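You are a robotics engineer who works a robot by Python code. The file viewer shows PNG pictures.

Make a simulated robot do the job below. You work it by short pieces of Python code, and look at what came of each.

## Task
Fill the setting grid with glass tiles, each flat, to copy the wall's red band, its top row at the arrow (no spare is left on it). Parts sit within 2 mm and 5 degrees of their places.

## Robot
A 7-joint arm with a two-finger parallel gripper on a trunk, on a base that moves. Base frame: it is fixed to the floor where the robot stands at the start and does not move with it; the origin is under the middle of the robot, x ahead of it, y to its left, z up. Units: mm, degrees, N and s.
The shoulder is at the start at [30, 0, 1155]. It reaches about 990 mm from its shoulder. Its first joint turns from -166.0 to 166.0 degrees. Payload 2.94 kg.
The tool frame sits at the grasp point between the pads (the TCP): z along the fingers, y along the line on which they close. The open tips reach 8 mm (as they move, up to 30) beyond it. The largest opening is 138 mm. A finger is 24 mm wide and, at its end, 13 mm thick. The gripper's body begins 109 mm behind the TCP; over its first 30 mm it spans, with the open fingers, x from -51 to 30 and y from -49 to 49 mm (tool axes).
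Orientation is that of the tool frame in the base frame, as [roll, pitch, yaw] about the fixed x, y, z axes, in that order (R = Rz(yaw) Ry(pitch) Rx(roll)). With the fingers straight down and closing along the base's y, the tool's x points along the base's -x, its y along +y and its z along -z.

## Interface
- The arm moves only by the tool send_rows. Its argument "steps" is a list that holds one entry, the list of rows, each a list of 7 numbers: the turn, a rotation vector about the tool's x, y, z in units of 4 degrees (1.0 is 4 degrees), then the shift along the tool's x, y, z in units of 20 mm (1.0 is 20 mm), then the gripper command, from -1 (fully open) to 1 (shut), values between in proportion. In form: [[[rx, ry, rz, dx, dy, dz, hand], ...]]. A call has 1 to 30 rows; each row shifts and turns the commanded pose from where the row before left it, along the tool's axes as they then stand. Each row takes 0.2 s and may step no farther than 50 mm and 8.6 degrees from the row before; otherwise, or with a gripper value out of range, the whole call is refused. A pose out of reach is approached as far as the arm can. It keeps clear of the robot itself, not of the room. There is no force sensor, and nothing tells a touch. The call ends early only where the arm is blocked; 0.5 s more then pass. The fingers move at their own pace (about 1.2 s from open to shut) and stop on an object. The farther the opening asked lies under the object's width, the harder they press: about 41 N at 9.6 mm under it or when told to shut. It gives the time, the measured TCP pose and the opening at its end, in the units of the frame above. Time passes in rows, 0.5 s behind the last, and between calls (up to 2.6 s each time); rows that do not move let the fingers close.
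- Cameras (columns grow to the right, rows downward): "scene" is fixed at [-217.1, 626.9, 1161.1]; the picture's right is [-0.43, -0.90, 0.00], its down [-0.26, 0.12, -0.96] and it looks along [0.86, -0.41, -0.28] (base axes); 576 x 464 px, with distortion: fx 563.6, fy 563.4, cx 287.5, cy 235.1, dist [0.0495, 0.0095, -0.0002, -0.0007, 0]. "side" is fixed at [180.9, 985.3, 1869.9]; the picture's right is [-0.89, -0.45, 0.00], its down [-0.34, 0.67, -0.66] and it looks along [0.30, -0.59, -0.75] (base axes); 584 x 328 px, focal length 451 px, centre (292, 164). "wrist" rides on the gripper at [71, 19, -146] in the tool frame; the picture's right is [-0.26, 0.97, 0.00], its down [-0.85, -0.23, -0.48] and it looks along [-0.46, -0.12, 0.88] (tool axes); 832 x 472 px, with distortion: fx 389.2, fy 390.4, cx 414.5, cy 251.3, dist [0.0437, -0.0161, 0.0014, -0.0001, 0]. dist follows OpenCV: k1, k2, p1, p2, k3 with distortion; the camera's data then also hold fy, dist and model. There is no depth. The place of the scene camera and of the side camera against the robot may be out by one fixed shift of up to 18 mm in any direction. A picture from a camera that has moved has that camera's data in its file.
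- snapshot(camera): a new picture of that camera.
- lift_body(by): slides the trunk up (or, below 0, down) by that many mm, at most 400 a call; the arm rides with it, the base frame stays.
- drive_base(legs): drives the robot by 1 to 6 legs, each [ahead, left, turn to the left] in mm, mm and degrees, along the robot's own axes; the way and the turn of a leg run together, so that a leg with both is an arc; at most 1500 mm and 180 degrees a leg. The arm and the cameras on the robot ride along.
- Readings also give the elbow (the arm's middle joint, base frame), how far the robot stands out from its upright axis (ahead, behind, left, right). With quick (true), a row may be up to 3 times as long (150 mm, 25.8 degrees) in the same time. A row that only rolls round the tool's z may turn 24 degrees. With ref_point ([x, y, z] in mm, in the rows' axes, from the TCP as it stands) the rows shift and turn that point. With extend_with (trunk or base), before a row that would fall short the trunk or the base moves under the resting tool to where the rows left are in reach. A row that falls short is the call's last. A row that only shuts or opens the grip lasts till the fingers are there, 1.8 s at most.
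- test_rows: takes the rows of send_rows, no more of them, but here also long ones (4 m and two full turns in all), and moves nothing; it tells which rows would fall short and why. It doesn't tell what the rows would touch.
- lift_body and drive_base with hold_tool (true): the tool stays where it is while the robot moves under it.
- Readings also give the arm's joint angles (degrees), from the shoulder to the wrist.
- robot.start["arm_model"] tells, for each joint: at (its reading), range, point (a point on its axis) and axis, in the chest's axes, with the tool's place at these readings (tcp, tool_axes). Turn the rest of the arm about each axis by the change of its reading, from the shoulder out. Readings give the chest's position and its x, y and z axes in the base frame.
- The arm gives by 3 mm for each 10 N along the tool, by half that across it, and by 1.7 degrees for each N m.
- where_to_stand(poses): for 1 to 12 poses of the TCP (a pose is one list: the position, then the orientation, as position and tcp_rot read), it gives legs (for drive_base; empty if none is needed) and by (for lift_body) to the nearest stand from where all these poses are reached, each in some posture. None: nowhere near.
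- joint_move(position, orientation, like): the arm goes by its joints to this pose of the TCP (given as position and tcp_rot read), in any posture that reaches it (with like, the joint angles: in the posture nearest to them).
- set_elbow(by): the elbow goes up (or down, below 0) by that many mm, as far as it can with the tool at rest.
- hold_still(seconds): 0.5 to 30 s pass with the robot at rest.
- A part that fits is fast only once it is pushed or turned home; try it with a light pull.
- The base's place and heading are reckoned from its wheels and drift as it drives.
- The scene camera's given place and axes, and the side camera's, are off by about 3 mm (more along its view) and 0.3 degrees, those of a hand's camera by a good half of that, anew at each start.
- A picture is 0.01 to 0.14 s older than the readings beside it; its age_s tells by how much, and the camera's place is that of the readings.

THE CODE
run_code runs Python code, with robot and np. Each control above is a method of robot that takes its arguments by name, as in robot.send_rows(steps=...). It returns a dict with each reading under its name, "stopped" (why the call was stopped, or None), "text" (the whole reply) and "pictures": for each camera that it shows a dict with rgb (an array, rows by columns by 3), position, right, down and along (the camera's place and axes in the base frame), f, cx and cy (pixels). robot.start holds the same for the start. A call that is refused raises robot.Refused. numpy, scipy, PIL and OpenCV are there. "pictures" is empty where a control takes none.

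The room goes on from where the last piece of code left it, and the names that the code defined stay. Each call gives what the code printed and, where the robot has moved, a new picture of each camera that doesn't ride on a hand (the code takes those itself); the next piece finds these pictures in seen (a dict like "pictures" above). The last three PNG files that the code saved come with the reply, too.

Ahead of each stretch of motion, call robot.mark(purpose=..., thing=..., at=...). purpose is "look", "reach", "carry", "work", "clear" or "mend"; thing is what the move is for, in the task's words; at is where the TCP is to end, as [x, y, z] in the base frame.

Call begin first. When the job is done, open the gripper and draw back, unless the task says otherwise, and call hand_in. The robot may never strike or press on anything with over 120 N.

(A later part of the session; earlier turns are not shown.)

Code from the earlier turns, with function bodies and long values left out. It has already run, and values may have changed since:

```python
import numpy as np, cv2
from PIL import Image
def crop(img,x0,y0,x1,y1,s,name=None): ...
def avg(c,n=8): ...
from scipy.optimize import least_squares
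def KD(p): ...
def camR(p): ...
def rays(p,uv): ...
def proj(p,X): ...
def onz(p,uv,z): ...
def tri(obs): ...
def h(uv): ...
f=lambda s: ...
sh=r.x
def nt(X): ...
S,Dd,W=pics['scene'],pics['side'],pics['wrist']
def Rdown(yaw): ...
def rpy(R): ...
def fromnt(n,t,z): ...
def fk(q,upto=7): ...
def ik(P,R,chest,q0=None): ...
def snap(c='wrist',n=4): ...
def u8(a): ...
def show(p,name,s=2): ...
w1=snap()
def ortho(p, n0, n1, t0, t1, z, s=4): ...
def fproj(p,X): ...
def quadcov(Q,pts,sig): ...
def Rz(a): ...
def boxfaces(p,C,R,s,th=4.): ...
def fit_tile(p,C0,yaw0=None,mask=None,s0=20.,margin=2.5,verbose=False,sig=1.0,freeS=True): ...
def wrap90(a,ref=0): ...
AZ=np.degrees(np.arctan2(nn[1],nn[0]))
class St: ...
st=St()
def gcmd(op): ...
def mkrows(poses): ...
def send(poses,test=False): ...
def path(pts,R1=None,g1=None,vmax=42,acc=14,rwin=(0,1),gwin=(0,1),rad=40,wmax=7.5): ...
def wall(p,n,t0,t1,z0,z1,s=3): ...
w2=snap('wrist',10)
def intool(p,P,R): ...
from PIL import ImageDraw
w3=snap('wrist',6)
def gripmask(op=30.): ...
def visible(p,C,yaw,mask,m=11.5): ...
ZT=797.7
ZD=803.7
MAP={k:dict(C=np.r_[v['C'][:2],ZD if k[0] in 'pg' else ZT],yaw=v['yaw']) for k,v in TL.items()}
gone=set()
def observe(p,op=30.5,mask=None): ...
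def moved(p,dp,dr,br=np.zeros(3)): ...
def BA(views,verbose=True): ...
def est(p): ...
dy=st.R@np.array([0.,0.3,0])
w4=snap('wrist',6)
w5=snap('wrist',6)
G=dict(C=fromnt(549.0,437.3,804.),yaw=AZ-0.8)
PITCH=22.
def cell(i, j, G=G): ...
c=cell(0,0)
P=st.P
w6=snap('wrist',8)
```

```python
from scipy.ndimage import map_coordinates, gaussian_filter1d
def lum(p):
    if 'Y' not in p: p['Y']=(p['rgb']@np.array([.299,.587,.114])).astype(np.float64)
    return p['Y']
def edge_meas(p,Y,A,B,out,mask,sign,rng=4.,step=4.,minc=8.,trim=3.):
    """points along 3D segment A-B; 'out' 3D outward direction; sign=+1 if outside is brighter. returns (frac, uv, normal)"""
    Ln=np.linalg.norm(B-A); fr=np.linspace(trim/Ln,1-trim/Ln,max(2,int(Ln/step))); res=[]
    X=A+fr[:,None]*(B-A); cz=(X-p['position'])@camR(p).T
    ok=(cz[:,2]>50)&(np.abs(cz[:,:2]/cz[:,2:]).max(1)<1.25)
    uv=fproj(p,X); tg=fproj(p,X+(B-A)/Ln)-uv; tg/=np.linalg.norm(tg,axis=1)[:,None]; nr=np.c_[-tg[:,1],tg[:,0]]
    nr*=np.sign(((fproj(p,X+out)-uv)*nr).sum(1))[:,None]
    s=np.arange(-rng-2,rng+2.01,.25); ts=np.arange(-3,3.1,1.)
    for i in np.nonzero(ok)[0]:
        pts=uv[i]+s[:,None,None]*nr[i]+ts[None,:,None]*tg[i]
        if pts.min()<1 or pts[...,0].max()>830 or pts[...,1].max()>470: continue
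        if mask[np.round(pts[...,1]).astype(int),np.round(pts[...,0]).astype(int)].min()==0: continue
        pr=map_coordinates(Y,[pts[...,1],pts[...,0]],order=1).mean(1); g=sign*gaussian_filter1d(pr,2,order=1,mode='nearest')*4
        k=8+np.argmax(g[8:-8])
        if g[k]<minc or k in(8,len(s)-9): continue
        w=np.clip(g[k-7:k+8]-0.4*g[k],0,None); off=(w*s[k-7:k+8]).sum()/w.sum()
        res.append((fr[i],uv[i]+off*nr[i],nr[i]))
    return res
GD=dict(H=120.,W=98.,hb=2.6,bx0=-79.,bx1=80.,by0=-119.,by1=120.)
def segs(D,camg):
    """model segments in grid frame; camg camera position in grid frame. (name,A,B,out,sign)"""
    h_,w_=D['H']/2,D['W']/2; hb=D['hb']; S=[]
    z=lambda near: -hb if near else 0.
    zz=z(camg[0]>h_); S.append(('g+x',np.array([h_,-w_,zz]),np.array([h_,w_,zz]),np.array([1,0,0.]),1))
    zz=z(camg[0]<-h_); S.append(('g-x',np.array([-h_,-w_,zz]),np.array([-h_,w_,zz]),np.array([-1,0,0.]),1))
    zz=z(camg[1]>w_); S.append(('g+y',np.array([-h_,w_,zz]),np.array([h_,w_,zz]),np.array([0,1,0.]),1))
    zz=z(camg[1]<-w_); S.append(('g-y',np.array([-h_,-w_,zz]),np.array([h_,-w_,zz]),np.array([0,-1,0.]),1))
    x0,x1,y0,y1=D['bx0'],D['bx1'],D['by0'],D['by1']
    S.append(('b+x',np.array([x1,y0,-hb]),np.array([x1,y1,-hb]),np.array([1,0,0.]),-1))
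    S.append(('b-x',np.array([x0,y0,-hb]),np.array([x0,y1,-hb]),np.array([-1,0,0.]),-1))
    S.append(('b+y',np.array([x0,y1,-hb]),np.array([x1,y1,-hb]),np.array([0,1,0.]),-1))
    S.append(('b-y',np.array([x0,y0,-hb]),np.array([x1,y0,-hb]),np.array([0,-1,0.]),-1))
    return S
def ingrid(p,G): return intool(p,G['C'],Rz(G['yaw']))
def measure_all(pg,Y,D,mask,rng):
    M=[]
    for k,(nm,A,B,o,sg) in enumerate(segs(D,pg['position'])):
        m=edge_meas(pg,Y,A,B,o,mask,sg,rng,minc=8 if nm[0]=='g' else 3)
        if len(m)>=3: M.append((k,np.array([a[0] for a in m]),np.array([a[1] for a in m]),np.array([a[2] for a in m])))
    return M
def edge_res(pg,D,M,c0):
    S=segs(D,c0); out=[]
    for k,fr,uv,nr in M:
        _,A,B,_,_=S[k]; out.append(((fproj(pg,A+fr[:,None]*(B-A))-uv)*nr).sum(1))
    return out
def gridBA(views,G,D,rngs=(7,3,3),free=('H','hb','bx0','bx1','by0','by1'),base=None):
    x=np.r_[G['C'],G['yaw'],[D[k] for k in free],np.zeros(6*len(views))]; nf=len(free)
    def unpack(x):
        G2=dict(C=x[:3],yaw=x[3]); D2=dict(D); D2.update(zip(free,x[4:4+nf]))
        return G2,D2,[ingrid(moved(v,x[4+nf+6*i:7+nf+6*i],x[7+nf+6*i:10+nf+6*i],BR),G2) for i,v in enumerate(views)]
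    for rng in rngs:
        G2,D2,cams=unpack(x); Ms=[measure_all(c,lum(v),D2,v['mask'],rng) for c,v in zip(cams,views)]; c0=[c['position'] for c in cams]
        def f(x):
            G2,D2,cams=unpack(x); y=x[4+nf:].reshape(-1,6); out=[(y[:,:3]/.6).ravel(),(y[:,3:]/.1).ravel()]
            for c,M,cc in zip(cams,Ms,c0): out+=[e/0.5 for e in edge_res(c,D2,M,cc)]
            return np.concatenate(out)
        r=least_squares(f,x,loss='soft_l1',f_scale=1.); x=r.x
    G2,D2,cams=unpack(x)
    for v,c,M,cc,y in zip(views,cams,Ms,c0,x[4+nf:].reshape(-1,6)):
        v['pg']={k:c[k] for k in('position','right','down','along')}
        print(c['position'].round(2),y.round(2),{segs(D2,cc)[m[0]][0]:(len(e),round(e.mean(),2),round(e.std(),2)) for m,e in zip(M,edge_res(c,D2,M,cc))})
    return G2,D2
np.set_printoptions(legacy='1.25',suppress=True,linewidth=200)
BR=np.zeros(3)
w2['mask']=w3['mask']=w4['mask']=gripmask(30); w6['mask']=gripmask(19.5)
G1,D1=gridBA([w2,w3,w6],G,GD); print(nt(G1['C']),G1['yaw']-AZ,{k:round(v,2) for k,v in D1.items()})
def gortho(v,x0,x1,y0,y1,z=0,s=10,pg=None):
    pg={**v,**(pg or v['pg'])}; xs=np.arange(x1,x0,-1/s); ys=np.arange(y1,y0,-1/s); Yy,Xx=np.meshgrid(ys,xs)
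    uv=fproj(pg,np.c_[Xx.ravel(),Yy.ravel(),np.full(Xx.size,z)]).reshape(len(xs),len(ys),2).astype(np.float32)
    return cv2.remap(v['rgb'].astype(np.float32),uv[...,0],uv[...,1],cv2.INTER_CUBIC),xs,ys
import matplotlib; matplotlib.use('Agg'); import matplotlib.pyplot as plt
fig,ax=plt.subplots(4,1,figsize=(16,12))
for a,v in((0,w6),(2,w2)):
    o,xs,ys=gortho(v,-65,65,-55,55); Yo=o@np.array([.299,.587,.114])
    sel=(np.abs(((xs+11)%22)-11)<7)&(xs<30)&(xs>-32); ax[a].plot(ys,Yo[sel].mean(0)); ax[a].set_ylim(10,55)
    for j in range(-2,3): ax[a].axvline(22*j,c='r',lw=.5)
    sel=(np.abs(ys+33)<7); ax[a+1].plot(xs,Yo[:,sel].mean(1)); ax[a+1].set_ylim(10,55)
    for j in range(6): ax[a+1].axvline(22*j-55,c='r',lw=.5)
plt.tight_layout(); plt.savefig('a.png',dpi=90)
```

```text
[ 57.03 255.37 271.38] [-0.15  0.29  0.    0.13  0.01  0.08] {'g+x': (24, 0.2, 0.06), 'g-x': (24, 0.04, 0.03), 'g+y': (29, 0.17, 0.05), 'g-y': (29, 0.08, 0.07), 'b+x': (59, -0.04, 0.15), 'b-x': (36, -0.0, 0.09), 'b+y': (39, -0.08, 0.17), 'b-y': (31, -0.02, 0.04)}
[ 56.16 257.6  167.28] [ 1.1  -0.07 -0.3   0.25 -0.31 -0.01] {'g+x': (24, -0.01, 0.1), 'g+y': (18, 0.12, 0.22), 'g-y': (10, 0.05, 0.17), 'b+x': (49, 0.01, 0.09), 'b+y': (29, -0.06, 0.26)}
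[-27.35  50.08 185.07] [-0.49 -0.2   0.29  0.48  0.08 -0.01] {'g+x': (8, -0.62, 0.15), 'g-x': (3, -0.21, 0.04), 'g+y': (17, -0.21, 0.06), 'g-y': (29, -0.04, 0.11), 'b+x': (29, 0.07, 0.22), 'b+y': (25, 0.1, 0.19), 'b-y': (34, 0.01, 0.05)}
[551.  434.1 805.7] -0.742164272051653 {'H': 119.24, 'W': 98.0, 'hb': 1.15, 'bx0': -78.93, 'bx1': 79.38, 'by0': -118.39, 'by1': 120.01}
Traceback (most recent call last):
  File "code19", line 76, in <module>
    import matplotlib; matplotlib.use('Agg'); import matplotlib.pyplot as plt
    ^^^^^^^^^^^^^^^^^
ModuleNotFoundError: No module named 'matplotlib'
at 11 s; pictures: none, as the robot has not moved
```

```python
import scipy.sparse as sp
def plot(curves,name,W=1500,Hh=260):
    im=Image.new('RGB',(W,Hh*len(curves)),'white'); d=ImageDraw.Draw(im)
    for k,(x,y,vl,yl) in enumerate(curves):
        fx=lambda v:(v-x.min())/(x.max()-x.min())*(W-1); fy=lambda v:Hh*(k+1)-5-(np.clip(v,*yl)-yl[0])/(yl[1]-yl[0])*(Hh-10)
        for v in vl: d.line([fx(v),Hh*k,fx(v),Hh*(k+1)],fill='red')
        d.line(list(zip(fx(x),fy(y))),fill='black',width=2); d.line([0,Hh*k,W,Hh*k],fill='blue')
    im.save(name)
CAL=dict(br=np.zeros(3),bp=np.zeros(3),f=0.,cx=0.,cy=0.,k1=0.)
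def calcam(v,cal,dp=np.zeros(3),dr=np.zeros(3)):
    q=moved({k:v[k] for k in('position','right','down','along','f','fy','cx','cy','dist')},dp+camR(v).T@cal['bp'],dr,cal['br'])
    q['f']=389.2*(1+cal['f']); q['fy']=390.4*(1+cal['f']); q['cx']=414.5+cal['cx']; q['cy']=251.3+cal['cy']; q['dist']=np.array([0.0437+cal['k1'],-0.0161,0.0014,-0.0001,0]); return q
DK=('H','W','hb','bx0','bx1','by0','by1')
def fullBA(views,G,D,iters=2,intr=1.,verbose=True):
    names=sorted({k for v in views for k in v.get('obs',{})}); ix={k:i for i,k in enumerate(names)}; nv=len(views); o=23
    isd=np.array([k[0] in 'pg' for k in names])
    def unpack(x):
        cal=dict(br=x[2:5],bp=x[5:8],f=x[8]/1000,cx=x[9],cy=x[10],k1=x[11]/1000)
        G2=dict(C=x[12:15],yaw=x[15]); D2=dict(zip(DK,x[16:23]))
        L=np.c_[x[o+6*nv:].reshape(-1,2),np.where(isd,x[1],x[0])]
        return cal,G2,D2,L,[calcam(v,cal,x[o+6*i:o+3+6*i],x[o+3+6*i:o+6+6*i]) for i,v in enumerate(views)]
    x=np.r_[ZT,ZD,CAL['br'],CAL['bp'],CAL['f']*1000,CAL['cx'],CAL['cy'],CAL['k1']*1000,G['C'],G['yaw'],[D[k] for k in DK],np.concatenate([v.get('d',np.zeros(6)) for v in views]),np.concatenate([MAP[k]['C'][:2] for k in names])]
    for it in range(iters):
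        cal,G2,D2,L,cams=unpack(x); c0=[ingrid(c,G2) for c in cams]
        Ms=[measure_all(c,lum(v),D2,v['mask'],5 if it==0 else 3) if v.get('grid') else [] for c,v in zip(c0,views)]; c0=[c['position'] for c in c0]
        def f(x):
            cal,G2,D2,L,cams=unpack(x); y=x[o:o+6*nv].reshape(-1,6)
            out=[x[2:5]/.2,x[5:8]/1.5,[x[8]/(2*intr),x[9]/intr,x[10]/intr,x[11]/(2*intr)],(y[:,:3]/.6).ravel(),(y[:,3:]/.1).ravel()]
            for v,c,M,cc in zip(views,cams,Ms,c0):
                ks=list(v.get('obs',{}))
                if ks: out.append(((fproj(c,L[[ix[k] for k in ks]])-np.array([v['obs'][k]['uv'] for k in ks]))/0.2).ravel())
                if M: out+=[e/0.6 for e in edge_res(ingrid(c,G2),D2,M,cc)]
            return np.concatenate(out)
        r=least_squares(f,x,loss='soft_l1',f_scale=1.5,max_nfev=25); x=r.x
    cal,G2,D2,L,cams=unpack(x); sd_=np.sqrt(np.diag(np.linalg.inv(r.jac.T@r.jac)))
    print('z',x[:2].round(2),'cal',x[2:12].round(2),'sd',sd_[:12].round(2),'cost',round(2*r.cost,1)); print('G',nt(G2['C']),round(G2['yaw']-AZ,2),{k:round(v,2) for k,v in D2.items()},sd_[12:23].round(2))
    for v,c,M,cc,y in zip(views,cams,Ms,c0,x[o:o+6*nv].reshape(-1,6)):
        v['est']=c; v['d']=y; v['pg']=ingrid(c,G2)
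        if verbose: print(y.round(2),{segs(D2,cc)[m[0]][0]:(round(e.mean(),2),round(e.std(),2)) for m,e in zip(M,edge_res(v['pg'],D2,M,cc))},{k:(fproj(c,L[ix[k]])[0]-ob['uv']).round(1).tolist() for k,ob in list(v.get('obs',{}).items())[:7]})
    return cal,G2,D2,dict(zip(names,L)),x[:2]
observe(w6,19.5)
for v in(w2,w3,w4,w5,w6): v['grid']=True
w5['mask']=gripmask(19.5)
VIEWS=[w1,w2,w3,w4,w5,w6]
cal,G1,D1,L,zz=fullBA(VIEWS,G1,D1)
cur=[]
for v in(w6,w2):
    o,xs,ys=gortho(v,-65,65,-55,55); Yo=o@np.array([.299,.587,.114])
    sel=(np.abs(((xs+11)%22)-11)<7)&(xs<30)&(xs>-32); cur.append((ys,Yo[sel].mean(0),[22*j for j in range(-2,3)]+[-49,49],(10,55)))
    sel=(np.abs(ys+33)<7); cur.append((xs,Yo[:,sel].mean(1),[22*j-55 for j in range(6)]+[-60,60],(10,55)))
plot(cur,'a.png')
```

```text
z [798.3  806.13] cal [-0.03 -0.34 -0.27  0.84 -0.27 -0.17  0.23  0.65 -0.93  0.42] sd [1.72 1.71 0.09 0.11 0.15 1.31 1.36 1.46 1.89 0.86 0.87 1.36] cost 102.1
G [550.9 433.4 805. ] -0.86 {'H': 119.3, 'W': 97.99, 'hb': 1.06, 'bx0': -78.99, 'bx1': 79.45, 'by0': -118.19, 'by1': 120.17} [1.36 1.51 1.73 0.16 0.46 0.41 0.19 0.31 0.3  0.49 0.44]
[-0.14 -0.2  -0.16 -0.03  0.06 -0.04] {} {'r1': [-0.0, -0.0], 'r2': [-0.0, -0.0], 'r4': [-0.0, -0.0], 'r5': [0.0, -0.0], 'r6': [0.0, -0.0], 'r7': [0.0, -0.0], 'r8': [0.0, -0.0]}
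[-0.48  0.17  0.09 -0.15  0.08  0.03] {'g+x': (0.18, 0.06), 'g-x': (0.02, 0.05), 'g+y': (0.12, 0.14), 'g-y': (0.07, 0.12), 'b+x': (-0.05, 0.15), 'b-x': (0.0, 0.08), 'b+y': (-0.02, 0.08), 'b-y': (-0.01, 0.1)} {'r12': [-0.2, 0.1], 'r13': [-0.0, 0.2], 'c8': [0.1, -0.3], 'p2': [0.0, -0.0], 'c10': [0.0, 0.0]}
[ 0.47  0.36  0.94  0.02 -0.08 -0.01] {'g+x': (0.03, 0.06), 'g+y': (0.14, 0.21), 'g-y': (0.06, 0.17), 'b+x': (-0.01, 0.09), 'b+y': (-0.11, 0.25)} {'r12': [0.1, -0.1], 'c8': [-0.0, -0.0], 'p2': [-0.1, 0.1], 'g2': [0.1, -0.1]}
[-0.01 -0.68  0.16  0.05 -0.01  0.02] {'g+x': (0.01, 0.06), 'g+y': (0.14, 0.24), 'g-y': (0.06, 0.17), 'b+x': (0.01, 0.09), 'b+y': (-0.05, 0.24)} {'r13': [0.0, -0.1], 'c8': [-0.1, 0.0], 'p2': [0.0, 0.0], 'g2': [0.0, 0.0]}
[ 0.45  0.48 -0.56  0.06 -0.05  0.04] {'g+x': (0.02, 0.05), 'g+y': (0.11, 0.25), 'g-y': (0.07, 0.2), 'b+x': (0.01, 0.1), 'b+y': (-0.07, 0.24)} {'c8': [0.0, -0.1], 'p2': [0.0, -0.1], 'g2': [-0.1, 0.1]}
[-0.26 -0.19 -0.27  0.11  0.06 -0.06] {'g+x': (-0.78, 0.19), 'g-x': (-0.07, 0.04), 'g+y': (-0.33, 0.08), 'g-y': (-0.06, 0.1), 'b+x': (0.06, 0.3), 'b+y': (0.18, 0.1), 'b-y': (0.0, 0.05)} {'c8': [-0.0, 0.4]}
at 11 s; pictures: a.png
```

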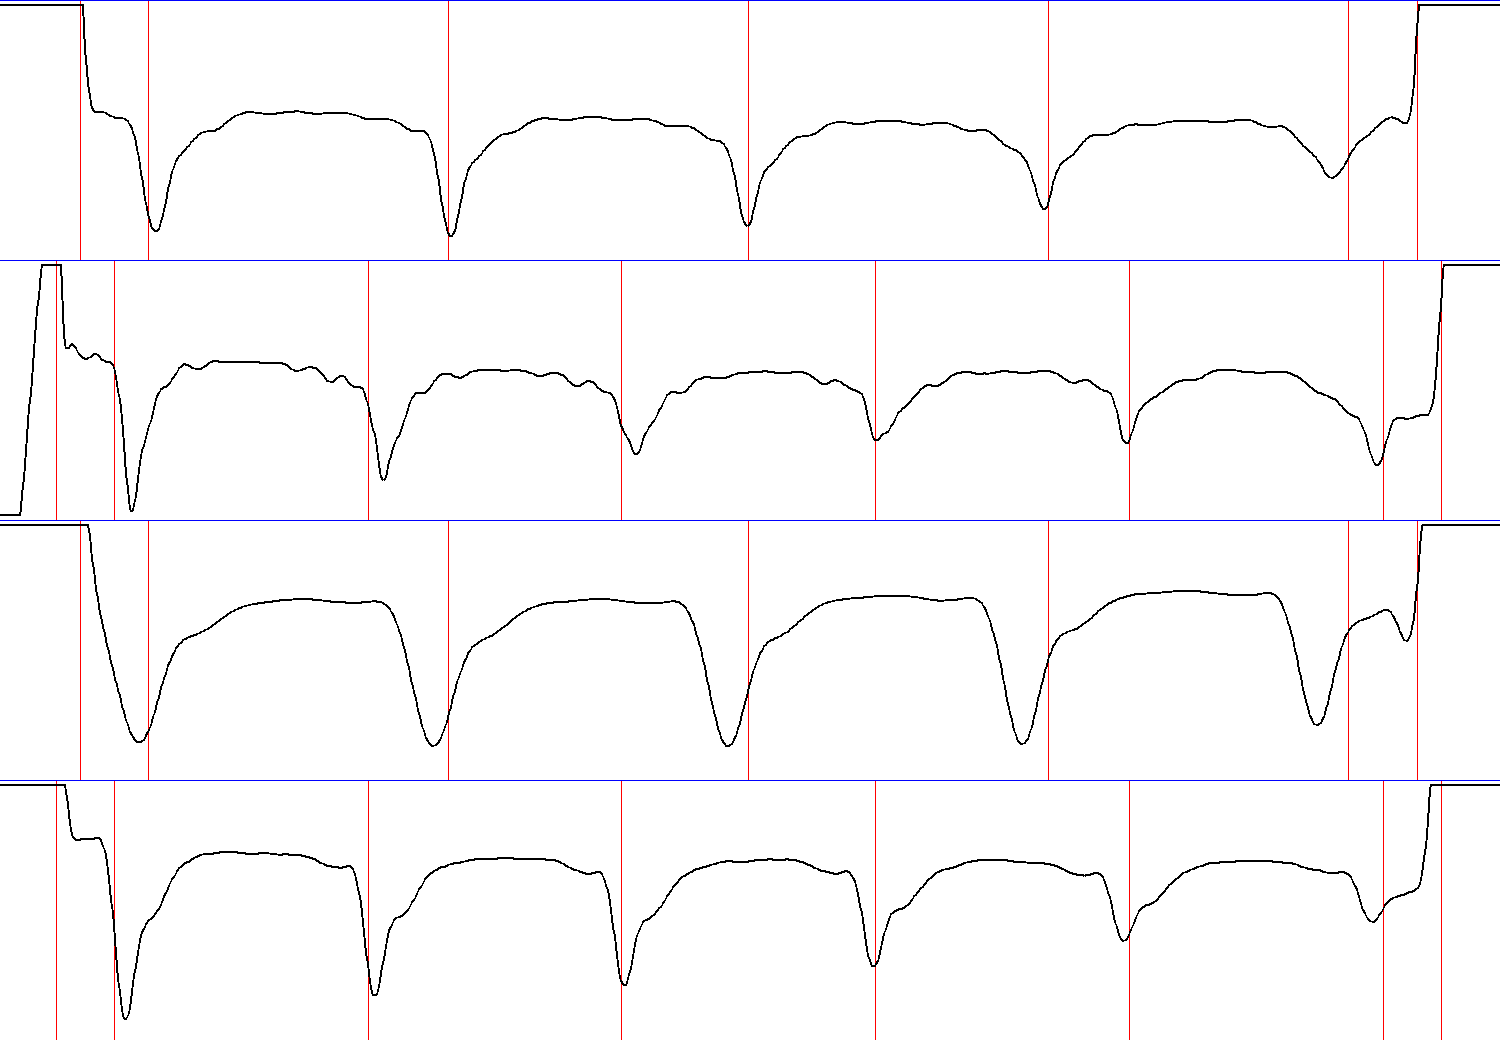

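```python
w6b=snap('wrist',30); w6['rgb']=(w6['rgb']*8+w6b['rgb']*30)/38; w6.pop('Y',None)
o,xs,ys=gortho(w6,-64,64,-53,53,s=9); Image.fromarray(u8((o-8)*5)).save('a.png')
o,xs,ys=gortho(w3,-64,64,-53,60,s=9); Image.fromarray(u8((o-8)*4)).save('b.png')
cur=[]
for v,xr in((w6,(14,29)),(w6,(-8,8)),(w6,(-29,-14)),(w3,(36,51))):
    o,xs,ys=gortho(v,-65,65,-55,55); Yo=o@np.array([.299,.587,.114])
    sel=(xs<xr[1])&(xs>xr[0]); cur.append((ys,Yo[sel].mean(0),[21.8*j for j in range(-2,3)]+[-49,49],(10,45)))
plot(cur,'c.png')
```

```text
at 11 s; pictures: a.png, b.png, c.png
```

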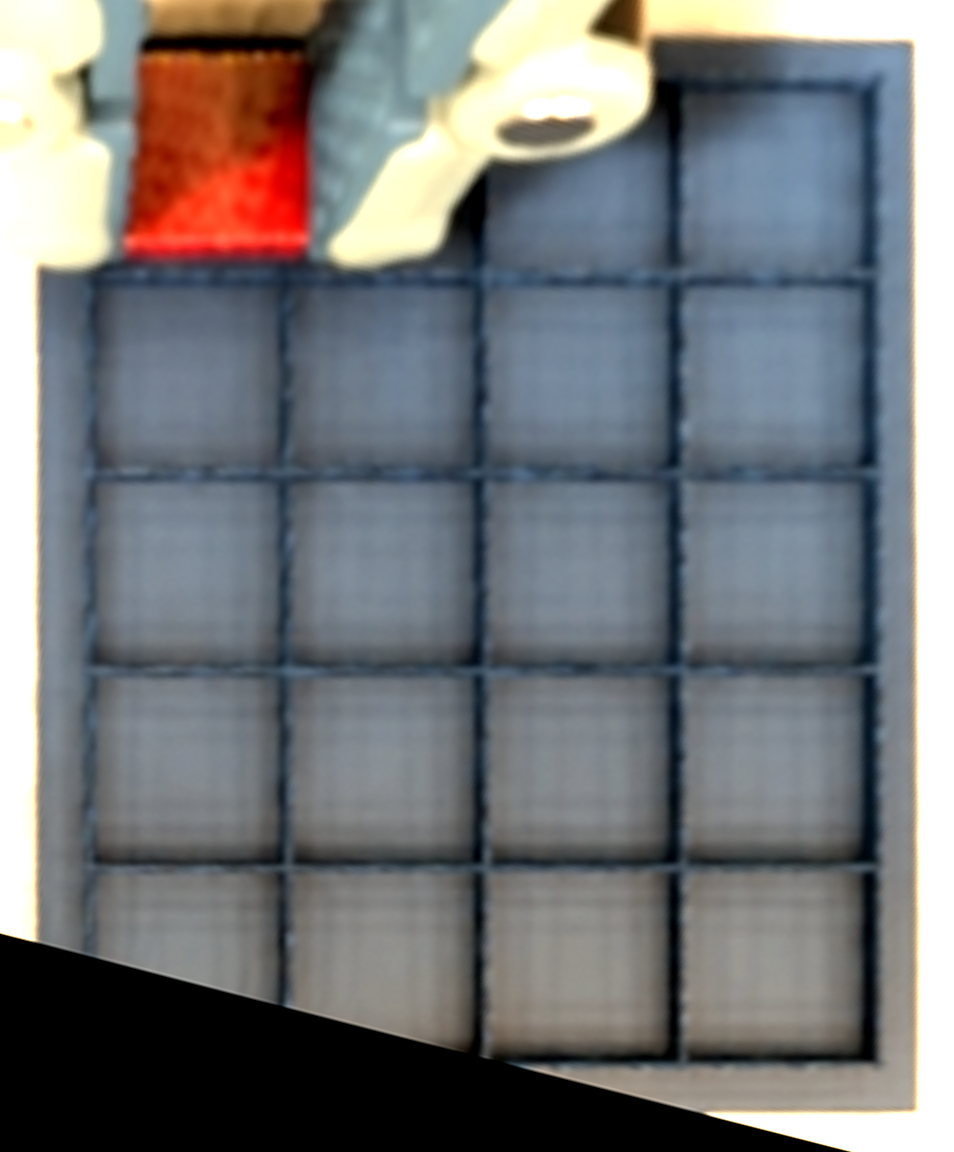

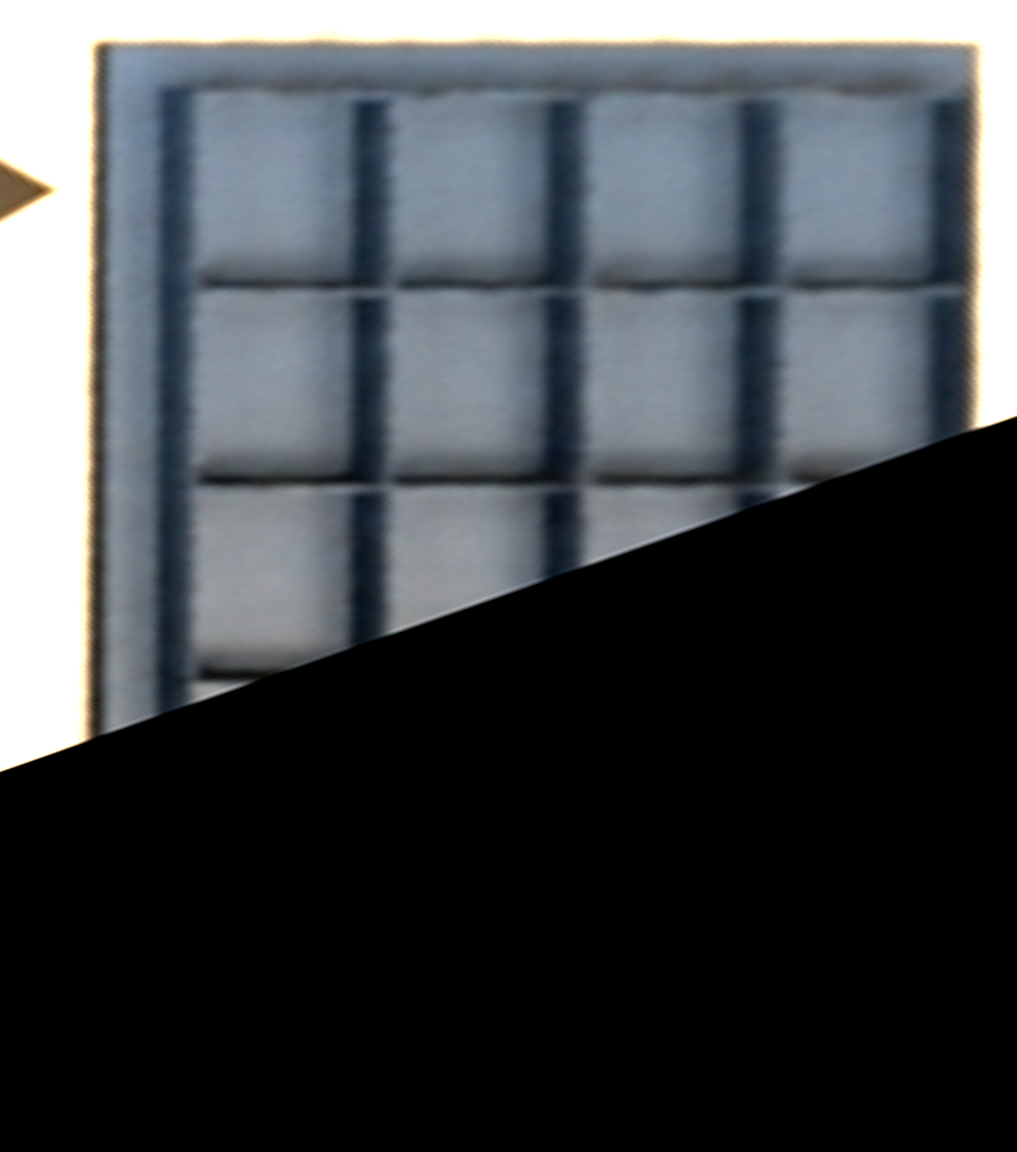

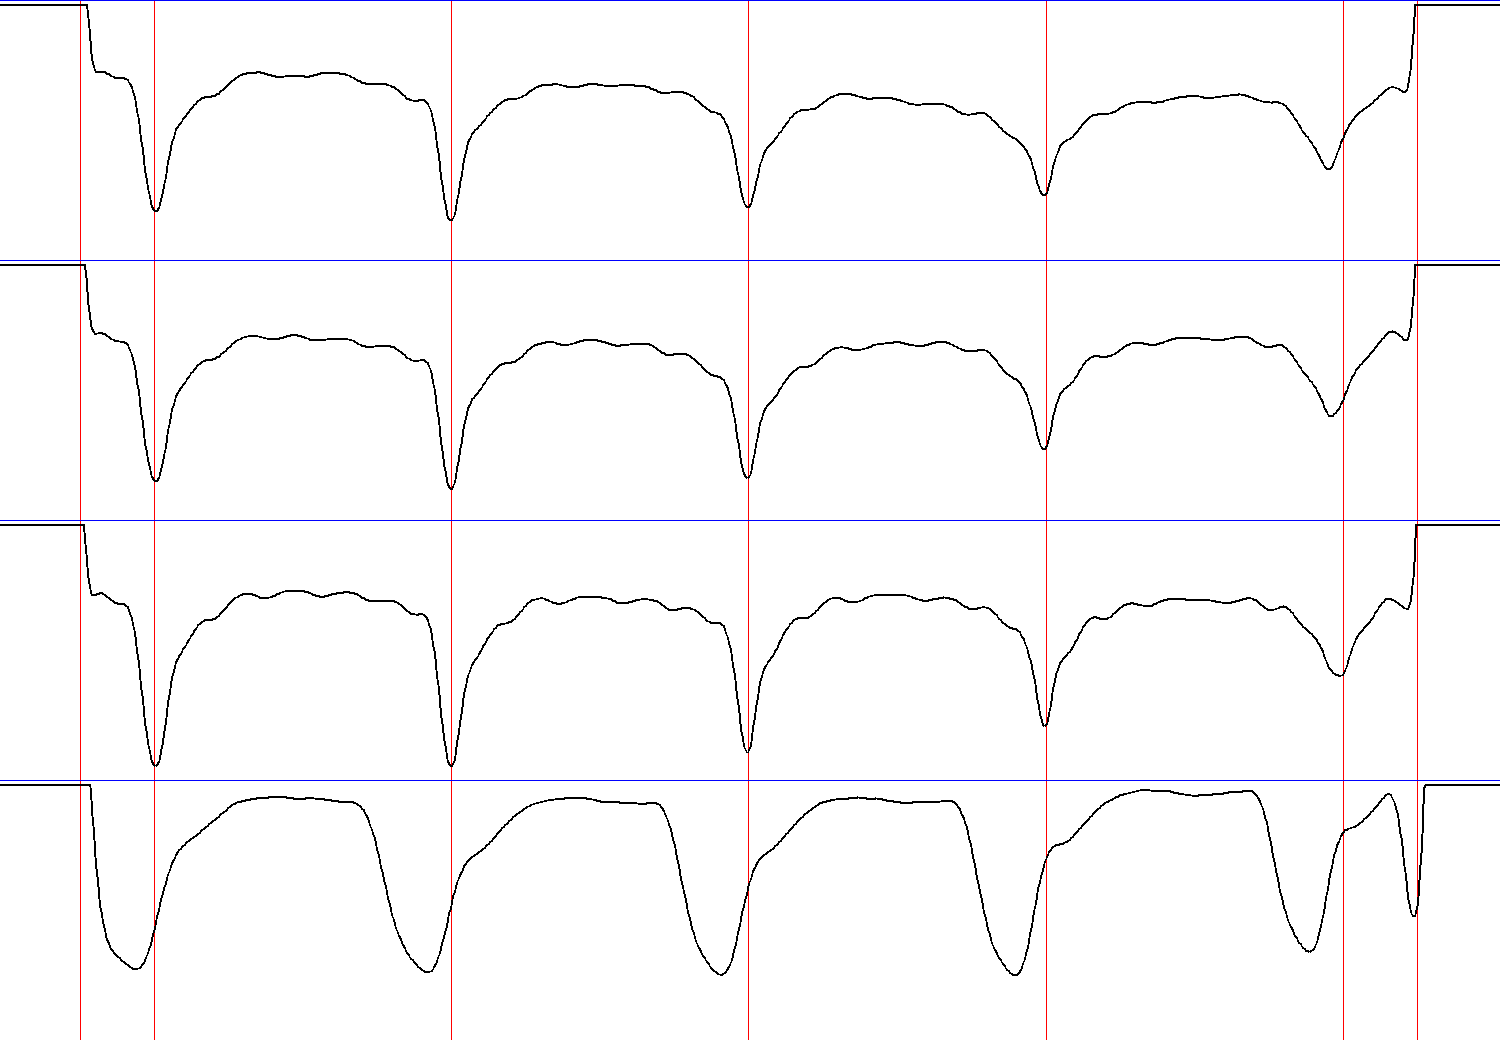

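```python
PITCH=21.5
def cellg(i,j): return np.array([(2-i)*PITCH,(1.5-j)*PITCH,0])
CAL=cal; ZT,ZD=zz; G=G1; GD=D1
for k in L: MAP[k]['C']=L[k].copy()
for k in MAP: MAP[k]['C'][2]=ZD if k[0] in 'pg' else ZT
# tile thickness from oblique views
_bf=boxfaces
for v,k in((w6,'c8'),(w3,'c8'),(w2,'c10'),(w2,'r11')):
    out=[]
    for th in(3,3.5,4,4.5,5):
        boxfaces=lambda p,C,R,s,th_=th,**kw:_bf(p,C,R,s,th_)
        f_=fit_tile(est(v),MAP[k]['C'],MAP[k]['yaw'],margin=2.); out.append((th,round(f_['rms'],2),round(f_['s'],2)))
    print(k,out)
boxfaces=_bf
f4=fit_tile(est(w4),MAP['r12']['C'],MAP['r12']['yaw'],mask=gripmask(30),margin=1.5); f3=fit_tile(est(w3),MAP['r12']['C'],MAP['r12']['yaw'],mask=gripmask(30),margin=1.5)
print(f3,f4)
def tortho(v,C,yaw,s=20,r_=16,p=None):
    p=p or est(v); xs=np.arange(r_,-r_,-1/s); Yy,Xx=np.meshgrid(xs,xs); X=C+np.c_[Xx.ravel(),Yy.ravel(),0*Xx.ravel()]@Rz(yaw).T
    uv=fproj(p,X).reshape(len(xs),len(xs),2).astype(np.float32); return cv2.remap(v['rgb'].astype(np.float32),uv[...,0],uv[...,1],cv2.INTER_CUBIC),xs
ims=[]; cur=[]
w6as5=dict(w6); 
for v,p in((w4,est(w4)),(w5,est(w5)),(w6,est(w5))):
    o,xs=tortho(v,f4['C'],f4['yaw'],p=p,s=16); ims.append(u8(o*1.8))
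    red=o[...,0]-o[...,1]
    cur.append((xs,o[:,np.abs(xs+3)<4,0].mean(1),[-10,0,10],(0,130))); cur.append((xs,o[np.abs(xs+6)<2.5,:,0].mean(0),[-10,0,10],(0,130)))
Image.fromarray(np.hstack(ims)).save('a.png'); plot(cur,'b.png',Hh=180)
```

```text
c8 [(3, 6.56, 19.47), (3.5, 6.46, 19.47), (4, 6.33, 19.48), (4.5, 6.14, 19.48), (5, 5.9, 19.49)]
c8 [(3, 6.12, 19.21), (3.5, 6.12, 19.22), (4, 6.13, 19.22), (4.5, 6.15, 19.23), (5, 6.23, 19.23)]
c10 [(3, 7.31, 19.83), (3.5, 7.41, 19.82), (4, 7.32, 19.81), (4.5, 7.25, 19.8), (5, 7.19, 19.79)]
r11 [(3, 5.26, 19.95), (3.5, 5.22, 19.81), (4, 5.18, 19.68), (4.5, 5.13, 19.53), (5, 5.13, 19.41)]
{'C': array([658.762268  , 230.26337889, 798.30394016]), 'yaw': 8.397788352334693, 's': 19.23575576258608, 'sig': 1.3538104508237323, 'rms': 4.967837968478578} {'C': array([658.77448703, 230.27398465, 798.30394016]), 'yaw': 8.557391752145527, 's': 19.311646107654038, 'sig': 1.4663678611783393, 'rms': 5.221649932055848}
at 11 s; pictures: a.png, b.png
```

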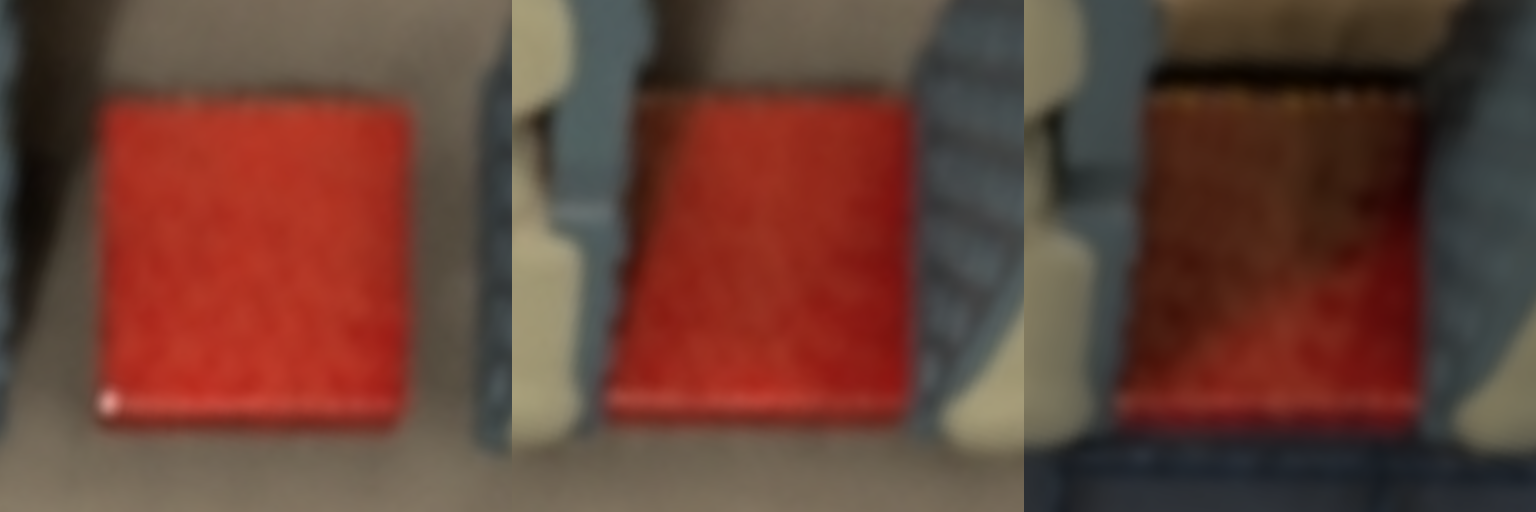

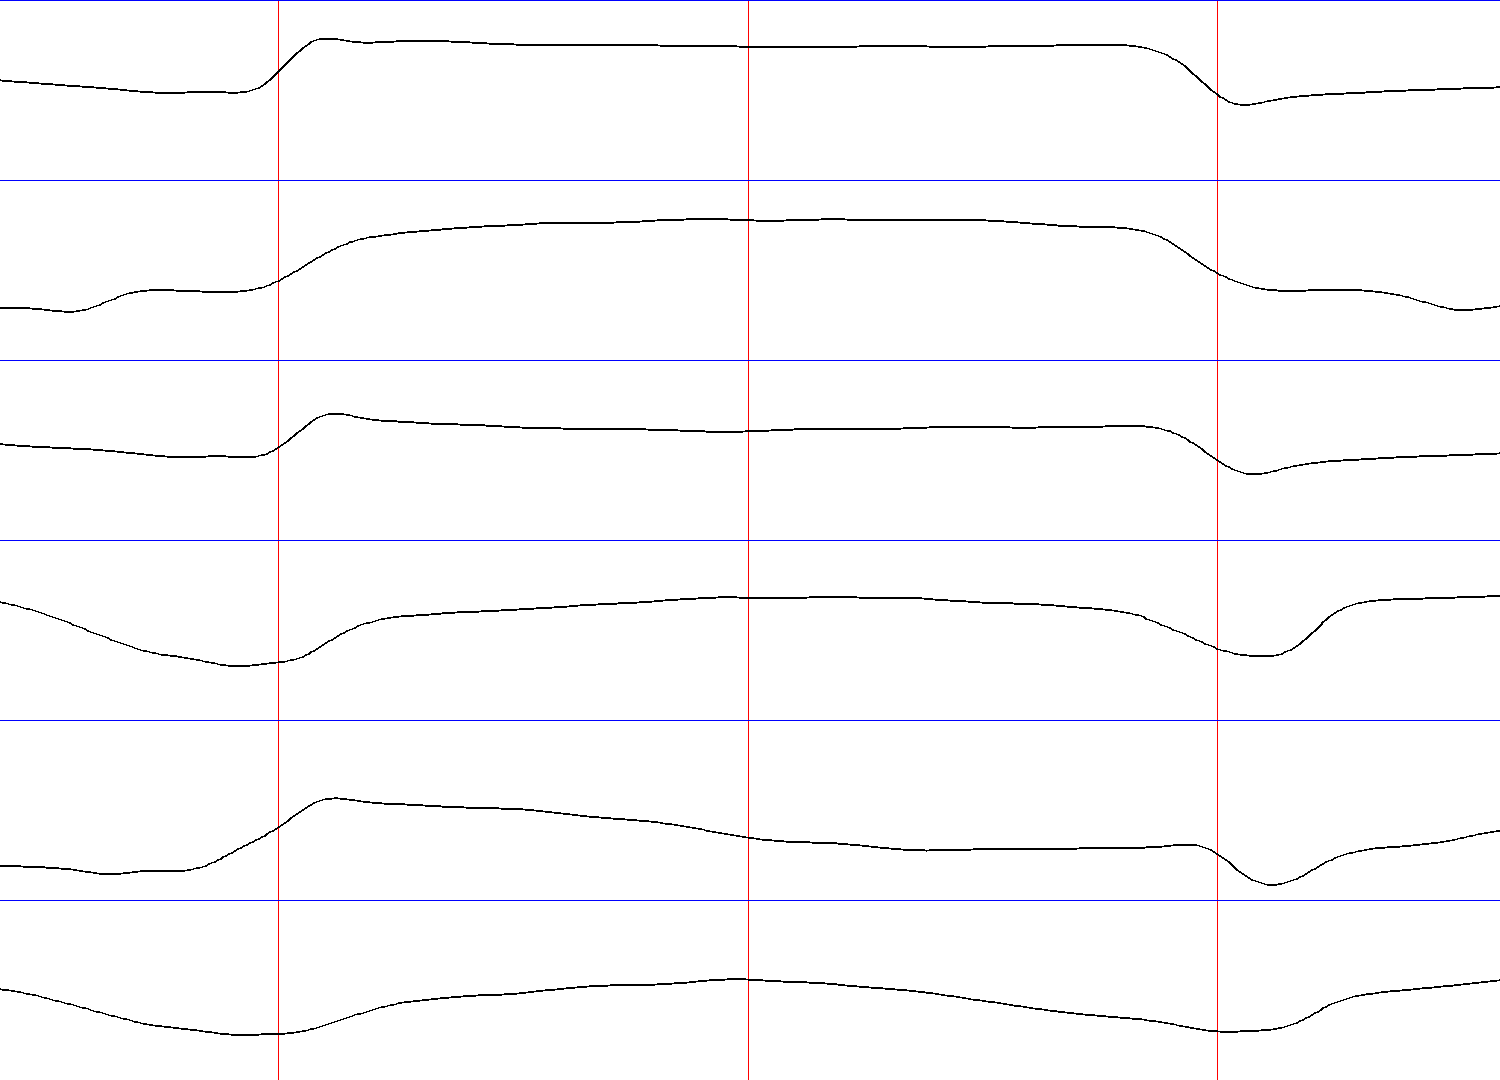

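```python
def tocam(p,X): return camR(p)@(np.asarray(X)-p['position'])
def fromcam(p,Y): return p['position']+camR(p).T@Y
Cw=f4['C']+Rz(8)@np.array([.2,.35,0]); e5=est(w5)
HAND=dict(c=tocam(e5,Cw),ax=camR(e5)@Rz(7.9)[:,0],up=camR(e5)@np.array([0,0,1.]))
print(HAND, 'cam over tile top at touch',w4['est']['position'][2]-ZT,'at grasp',e5['position'][2]-ZT)
def inhand(pg,H):
    c=fromcam(pg,H['c']); a=camR(pg).T@H['ax']; u=camR(pg).T@H['up']
    return c,np.degrees(np.arctan2(a[1],a[0])),np.degrees(u[:2])
c,ya,tl=inhand(w6['pg'],HAND); print(c-cellg(0,0),ya,tl)
for v in(w2,w3,w4,w5,w6):
    q=intool(v['est'],*v['cmd']); print(q['position'].round(2),camR(q).round(4).tolist(),(v['cmd'][1].T@(fromcam(v['est'],HAND['c'])-v['cmd'][0])).round(2))
```

```text
{'c': array([ -2.34418286, -18.70426913, 186.50906024]), 'ax': array([0.26168911, 0.84795663, 0.4609646 ]), 'up': array([ 0.00740514,  0.47583012, -0.87950603])} cam over tile top at touch 171.6684182228205 at grasp 172.95325705872938
[-0.57866557 -2.09600906 12.31517841] 0.32037210003106364 [-0.00179314  0.14140168]
[  68.02   21.16 -147.2 ] [[-0.2618, 0.9651, 0.0008], [-0.8516, -0.2306, -0.4707], [-0.4541, -0.1239, 0.8823]] [-0.14  0.1  26.15]
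[  68.88   21.8  -147.26] [[-0.2664, 0.9639, -0.0029], [-0.849, -0.2361, -0.4727], [-0.4563, -0.1235, 0.8812]] [ 0.28  0.93 25.95]
[  69.34   21.02 -149.97] [[-0.2654, 0.9641, -0.0075], [-0.8473, -0.2369, -0.4754], [-0.4601, -0.1198, 0.8798]] [-0.    0.85 23.02]
[  69.38   20.98 -146.66] [[-0.2652, 0.9642, -0.0074], [-0.8471, -0.2367, -0.4758], [-0.4605, -0.1199, 0.8795]] [-0.05  0.78 26.3 ]
[  69.35   21.06 -147.24] [[-0.2573, 0.9663, -0.005], [-0.849, -0.2285, -0.4764], [-0.4615, -0.1183, 0.8792]] [-0.25  1.   25.67]
at 11 s; pictures: none, as the robot has not moved
```

```python
def loc_grid(v,verbose=False,rngs=(6,3,2.5)):
    x=np.zeros(6); Y=lum(v)
    cam=lambda x: ingrid(calcam(v,CAL,x[:3],x[3:]),G)
    for rng in rngs:
        c=cam(x); M=measure_all(c,Y,GD,v['mask'],rng); c0=c['position']
        def f(x): return np.concatenate([x[:3]/.8,x[3:]/.1]+[e/(0.4 if m[0]<4 else 0.8) for m,e in zip(M,edge_res(cam(x),GD,M,c0))])
        r=least_squares(f,x,loss='soft_l1',f_scale=1.); x=r.x
    v['pg']=cam(x); v['d']=x; v['est']=calcam(v,CAL,x[:3],x[3:]); v['grid']=True
    if verbose: print('  d',x.round(2),{segs(GD,c0)[m[0]][0]:(len(e),round(e.mean(),2),round(e.std(),2)) for m,e in zip(M,edge_res(v['pg'],GD,M,c0))})
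    return v['pg']
def look(op,n=6):
    v=snap('wrist',n); v['cmd']=(st.P.copy(),st.R.copy()); v['mask']=gripmask(op); return v
def offs(v,H,i,j,verbose=True):
    c,ya,tl=inhand(loc_grid(v,verbose),H); e=c-cellg(i,j); print(f'  tile off cell {e[:2].round(2)} bottom {e[2]-4:.2f} yaw {wrap90(ya):.2f} tilt {tl.round(2)}'); return e,wrap90(ya)
e,ya=offs(w6,HAND,0,0)
P1=st.P+Rz(G['yaw'])@np.array([-e[0],-e[1],-(e[2]-4-3.6)]); R1=Rz(-ya)@st.R
P0=st.P.copy()
r=send([(P0+(P1-P0)*[.7,.7,.45],R1,st.g),(P1,R1,st.g)])
w7=look(19.5); e,ya=offs(w7,HAND,0,0)
crop(u8(w7['rgb']*2.6),320,130,500,270,8,'b.png')
```

```text
d [-0.56 -0.63 -0.42  0.19 -0.01  0.  ] {'g+x': (8, -0.59, 0.14), 'g-x': (4, -0.19, 0.05), 'g+y': (17, -0.16, 0.06), 'g-y': (29, -0.06, 0.1), 'b+x': (29, 0.2, 0.23), 'b+y': (25, 0.28, 0.21), 'b-y': (34, 0.12, 0.06)}
  tile off cell [-0.76 -2.12] bottom 8.29 yaw 0.38 tilt [-0.11  0.12]
t=11.7 rows=2 nt=[594.7 403.5 840.2] err=[ 0.8 -0.2  1.9] rot err=[-0.1 -0.2  0.2] op=19.5 q=[13.4, 53.3, 28.1, 91.8, -33.5, 43.4, -7.2] 
  d [-0.23 -0.27 -0.76  0.12  0.02  0.13] {'g+x': (8, -0.58, 0.04), 'g-x': (4, -0.21, 0.1), 'g+y': (17, -0.16, 0.05), 'g-y': (29, -0.07, 0.07), 'b+x': (29, 0.2, 0.22), 'b+y': (24, 0.31, 0.23), 'b-y': (33, 0.15, 0.09)}
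  tile off cell [-0.53 -0.3 ] bottom 3.85 yaw -0.14 tilt [-0.11  0.11]
at 12 s; pictures: scene, side, b.png
```

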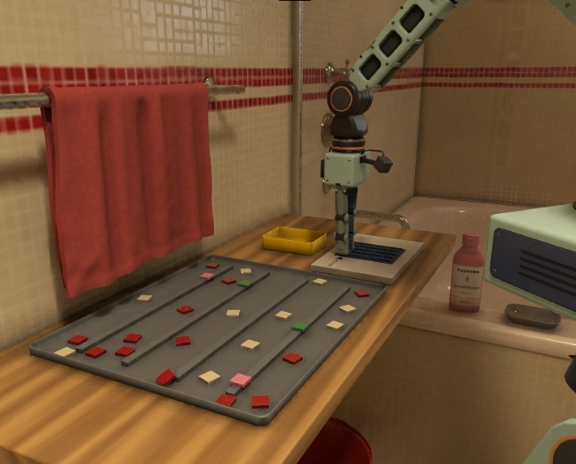

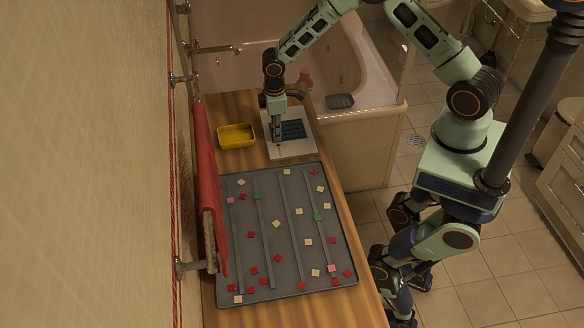

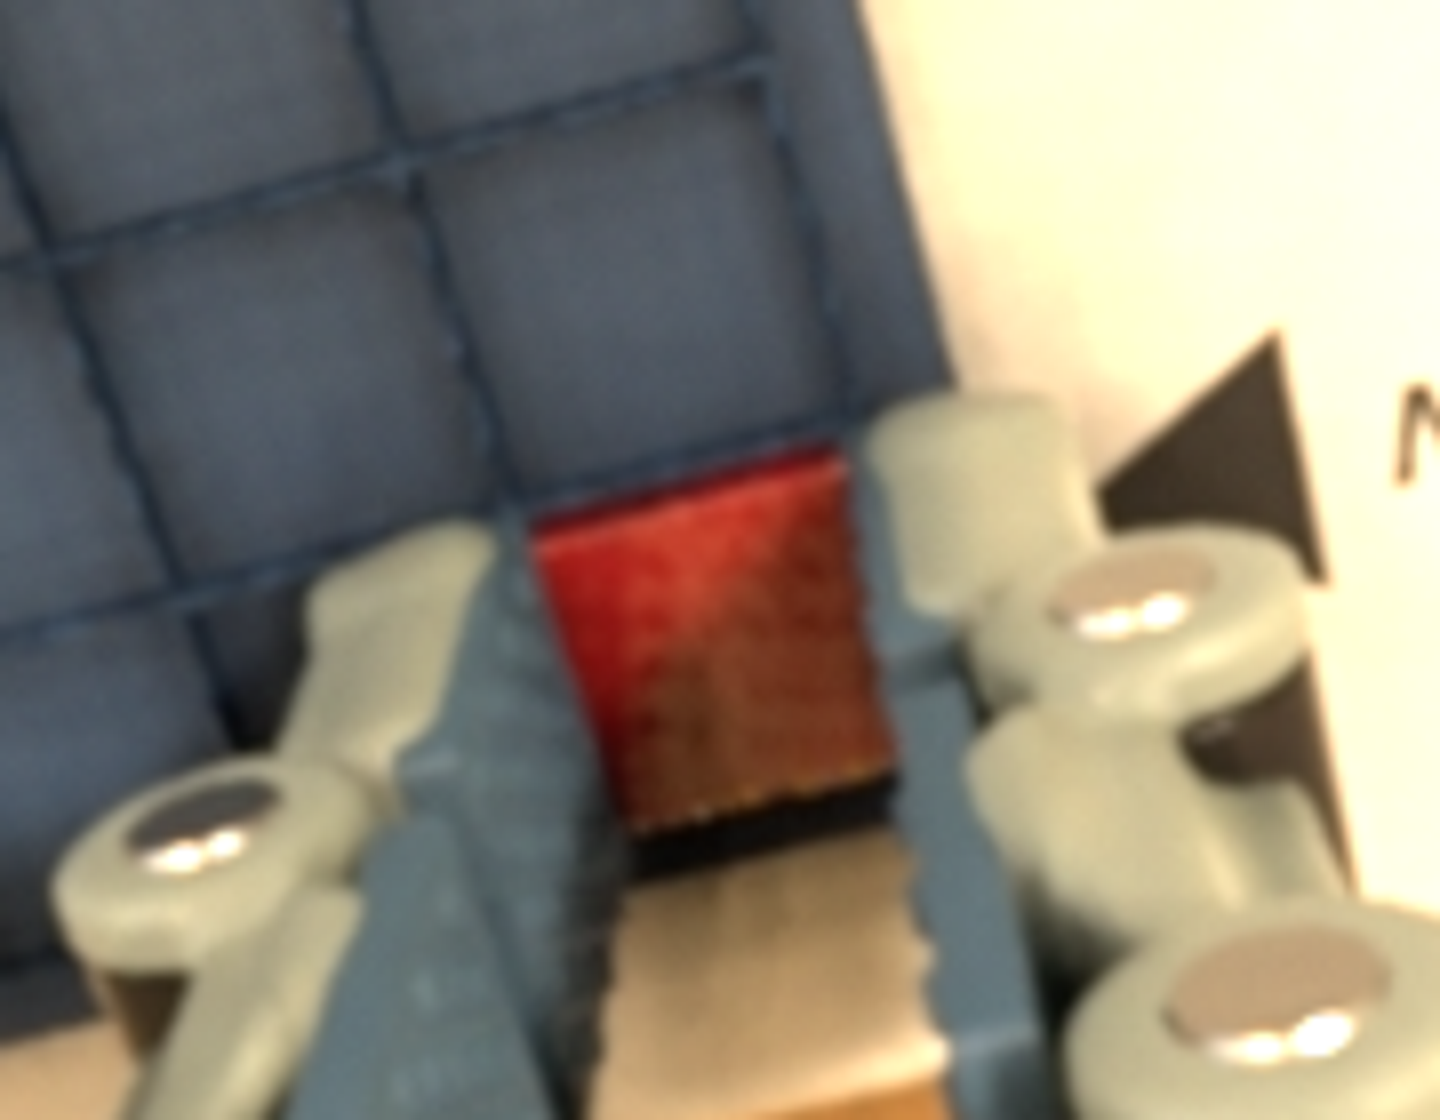

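```python
w7=look(19.5,24); e,ya=offs(w7,HAND,0,0)
o,xs,ys=gortho(w7,-15,65,-15,55,z=2.6,s=14); im=Image.fromarray(u8((o-8)*4)); d=ImageDraw.Draw(im)
for x in np.arange(-.5,3)*PITCH: d.line([0,(65-x)*14,40,(65-x)*14],fill='yellow'); d.line([900,(65-x)*14,980,(65-x)*14],fill='yellow')
for y in np.arange(0,3)*PITCH: d.line([(55-y)*14,1040,(55-y)*14,1120],fill='yellow'); d.line([(55-y)*14,0,(55-y)*14,60],fill='yellow')
im.save('a.png')
cur=[]
sel=(np.abs(ys-32)<7); cur.append((xs,o[:,sel,2].mean(1),np.arange(-.5,3)*PITCH,(10,60))); cur.append((xs,(o[:,sel,0]-o[:,sel,2]).mean(1),np.arange(-.5,3)*PITCH,(-20,80)))
cur.append((xs,o[:,sel,0].mean(1),np.arange(-.5,3)*PITCH,(0,120)))
sel=(np.abs(xs-21)<7); cur.append((ys,o[sel,:,2].mean(0),np.arange(0,3)*PITCH,(10,60)))
plot(cur,'b.png',W=1600)
pg=w7['pg']; c=inhand(pg,HAND)[0]
for nm,X in(('near bottom',c+[-10,0,-4]),('near top',c+[-10,0,0]),('far top',c+[10,0,0]),('left',c+[0,-10,0])):
    print(nm,onz(pg,fproj(pg,X),2.6).round(2))
```

```text
d [-0.24 -0.26 -0.76  0.12  0.02  0.13] {'g+x': (8, -0.57, 0.04), 'g-x': (4, -0.21, 0.09), 'g+y': (17, -0.16, 0.05), 'g-y': (29, -0.07, 0.07), 'b+x': (29, 0.2, 0.22), 'b+y': (24, 0.31, 0.23), 'b-y': (33, 0.15, 0.1)}
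  tile off cell [-0.53 -0.3 ] bottom 3.85 yaw -0.14 tilt [-0.11  0.11]
near bottom [[32.9  31.81  2.6 ]]
near top [[34.29 31.33  2.6 ]]
far top [[54.9  31.33  2.6 ]]
left [[44.59 21.03  2.6 ]]
at 12 s; pictures: a.png, b.png
```

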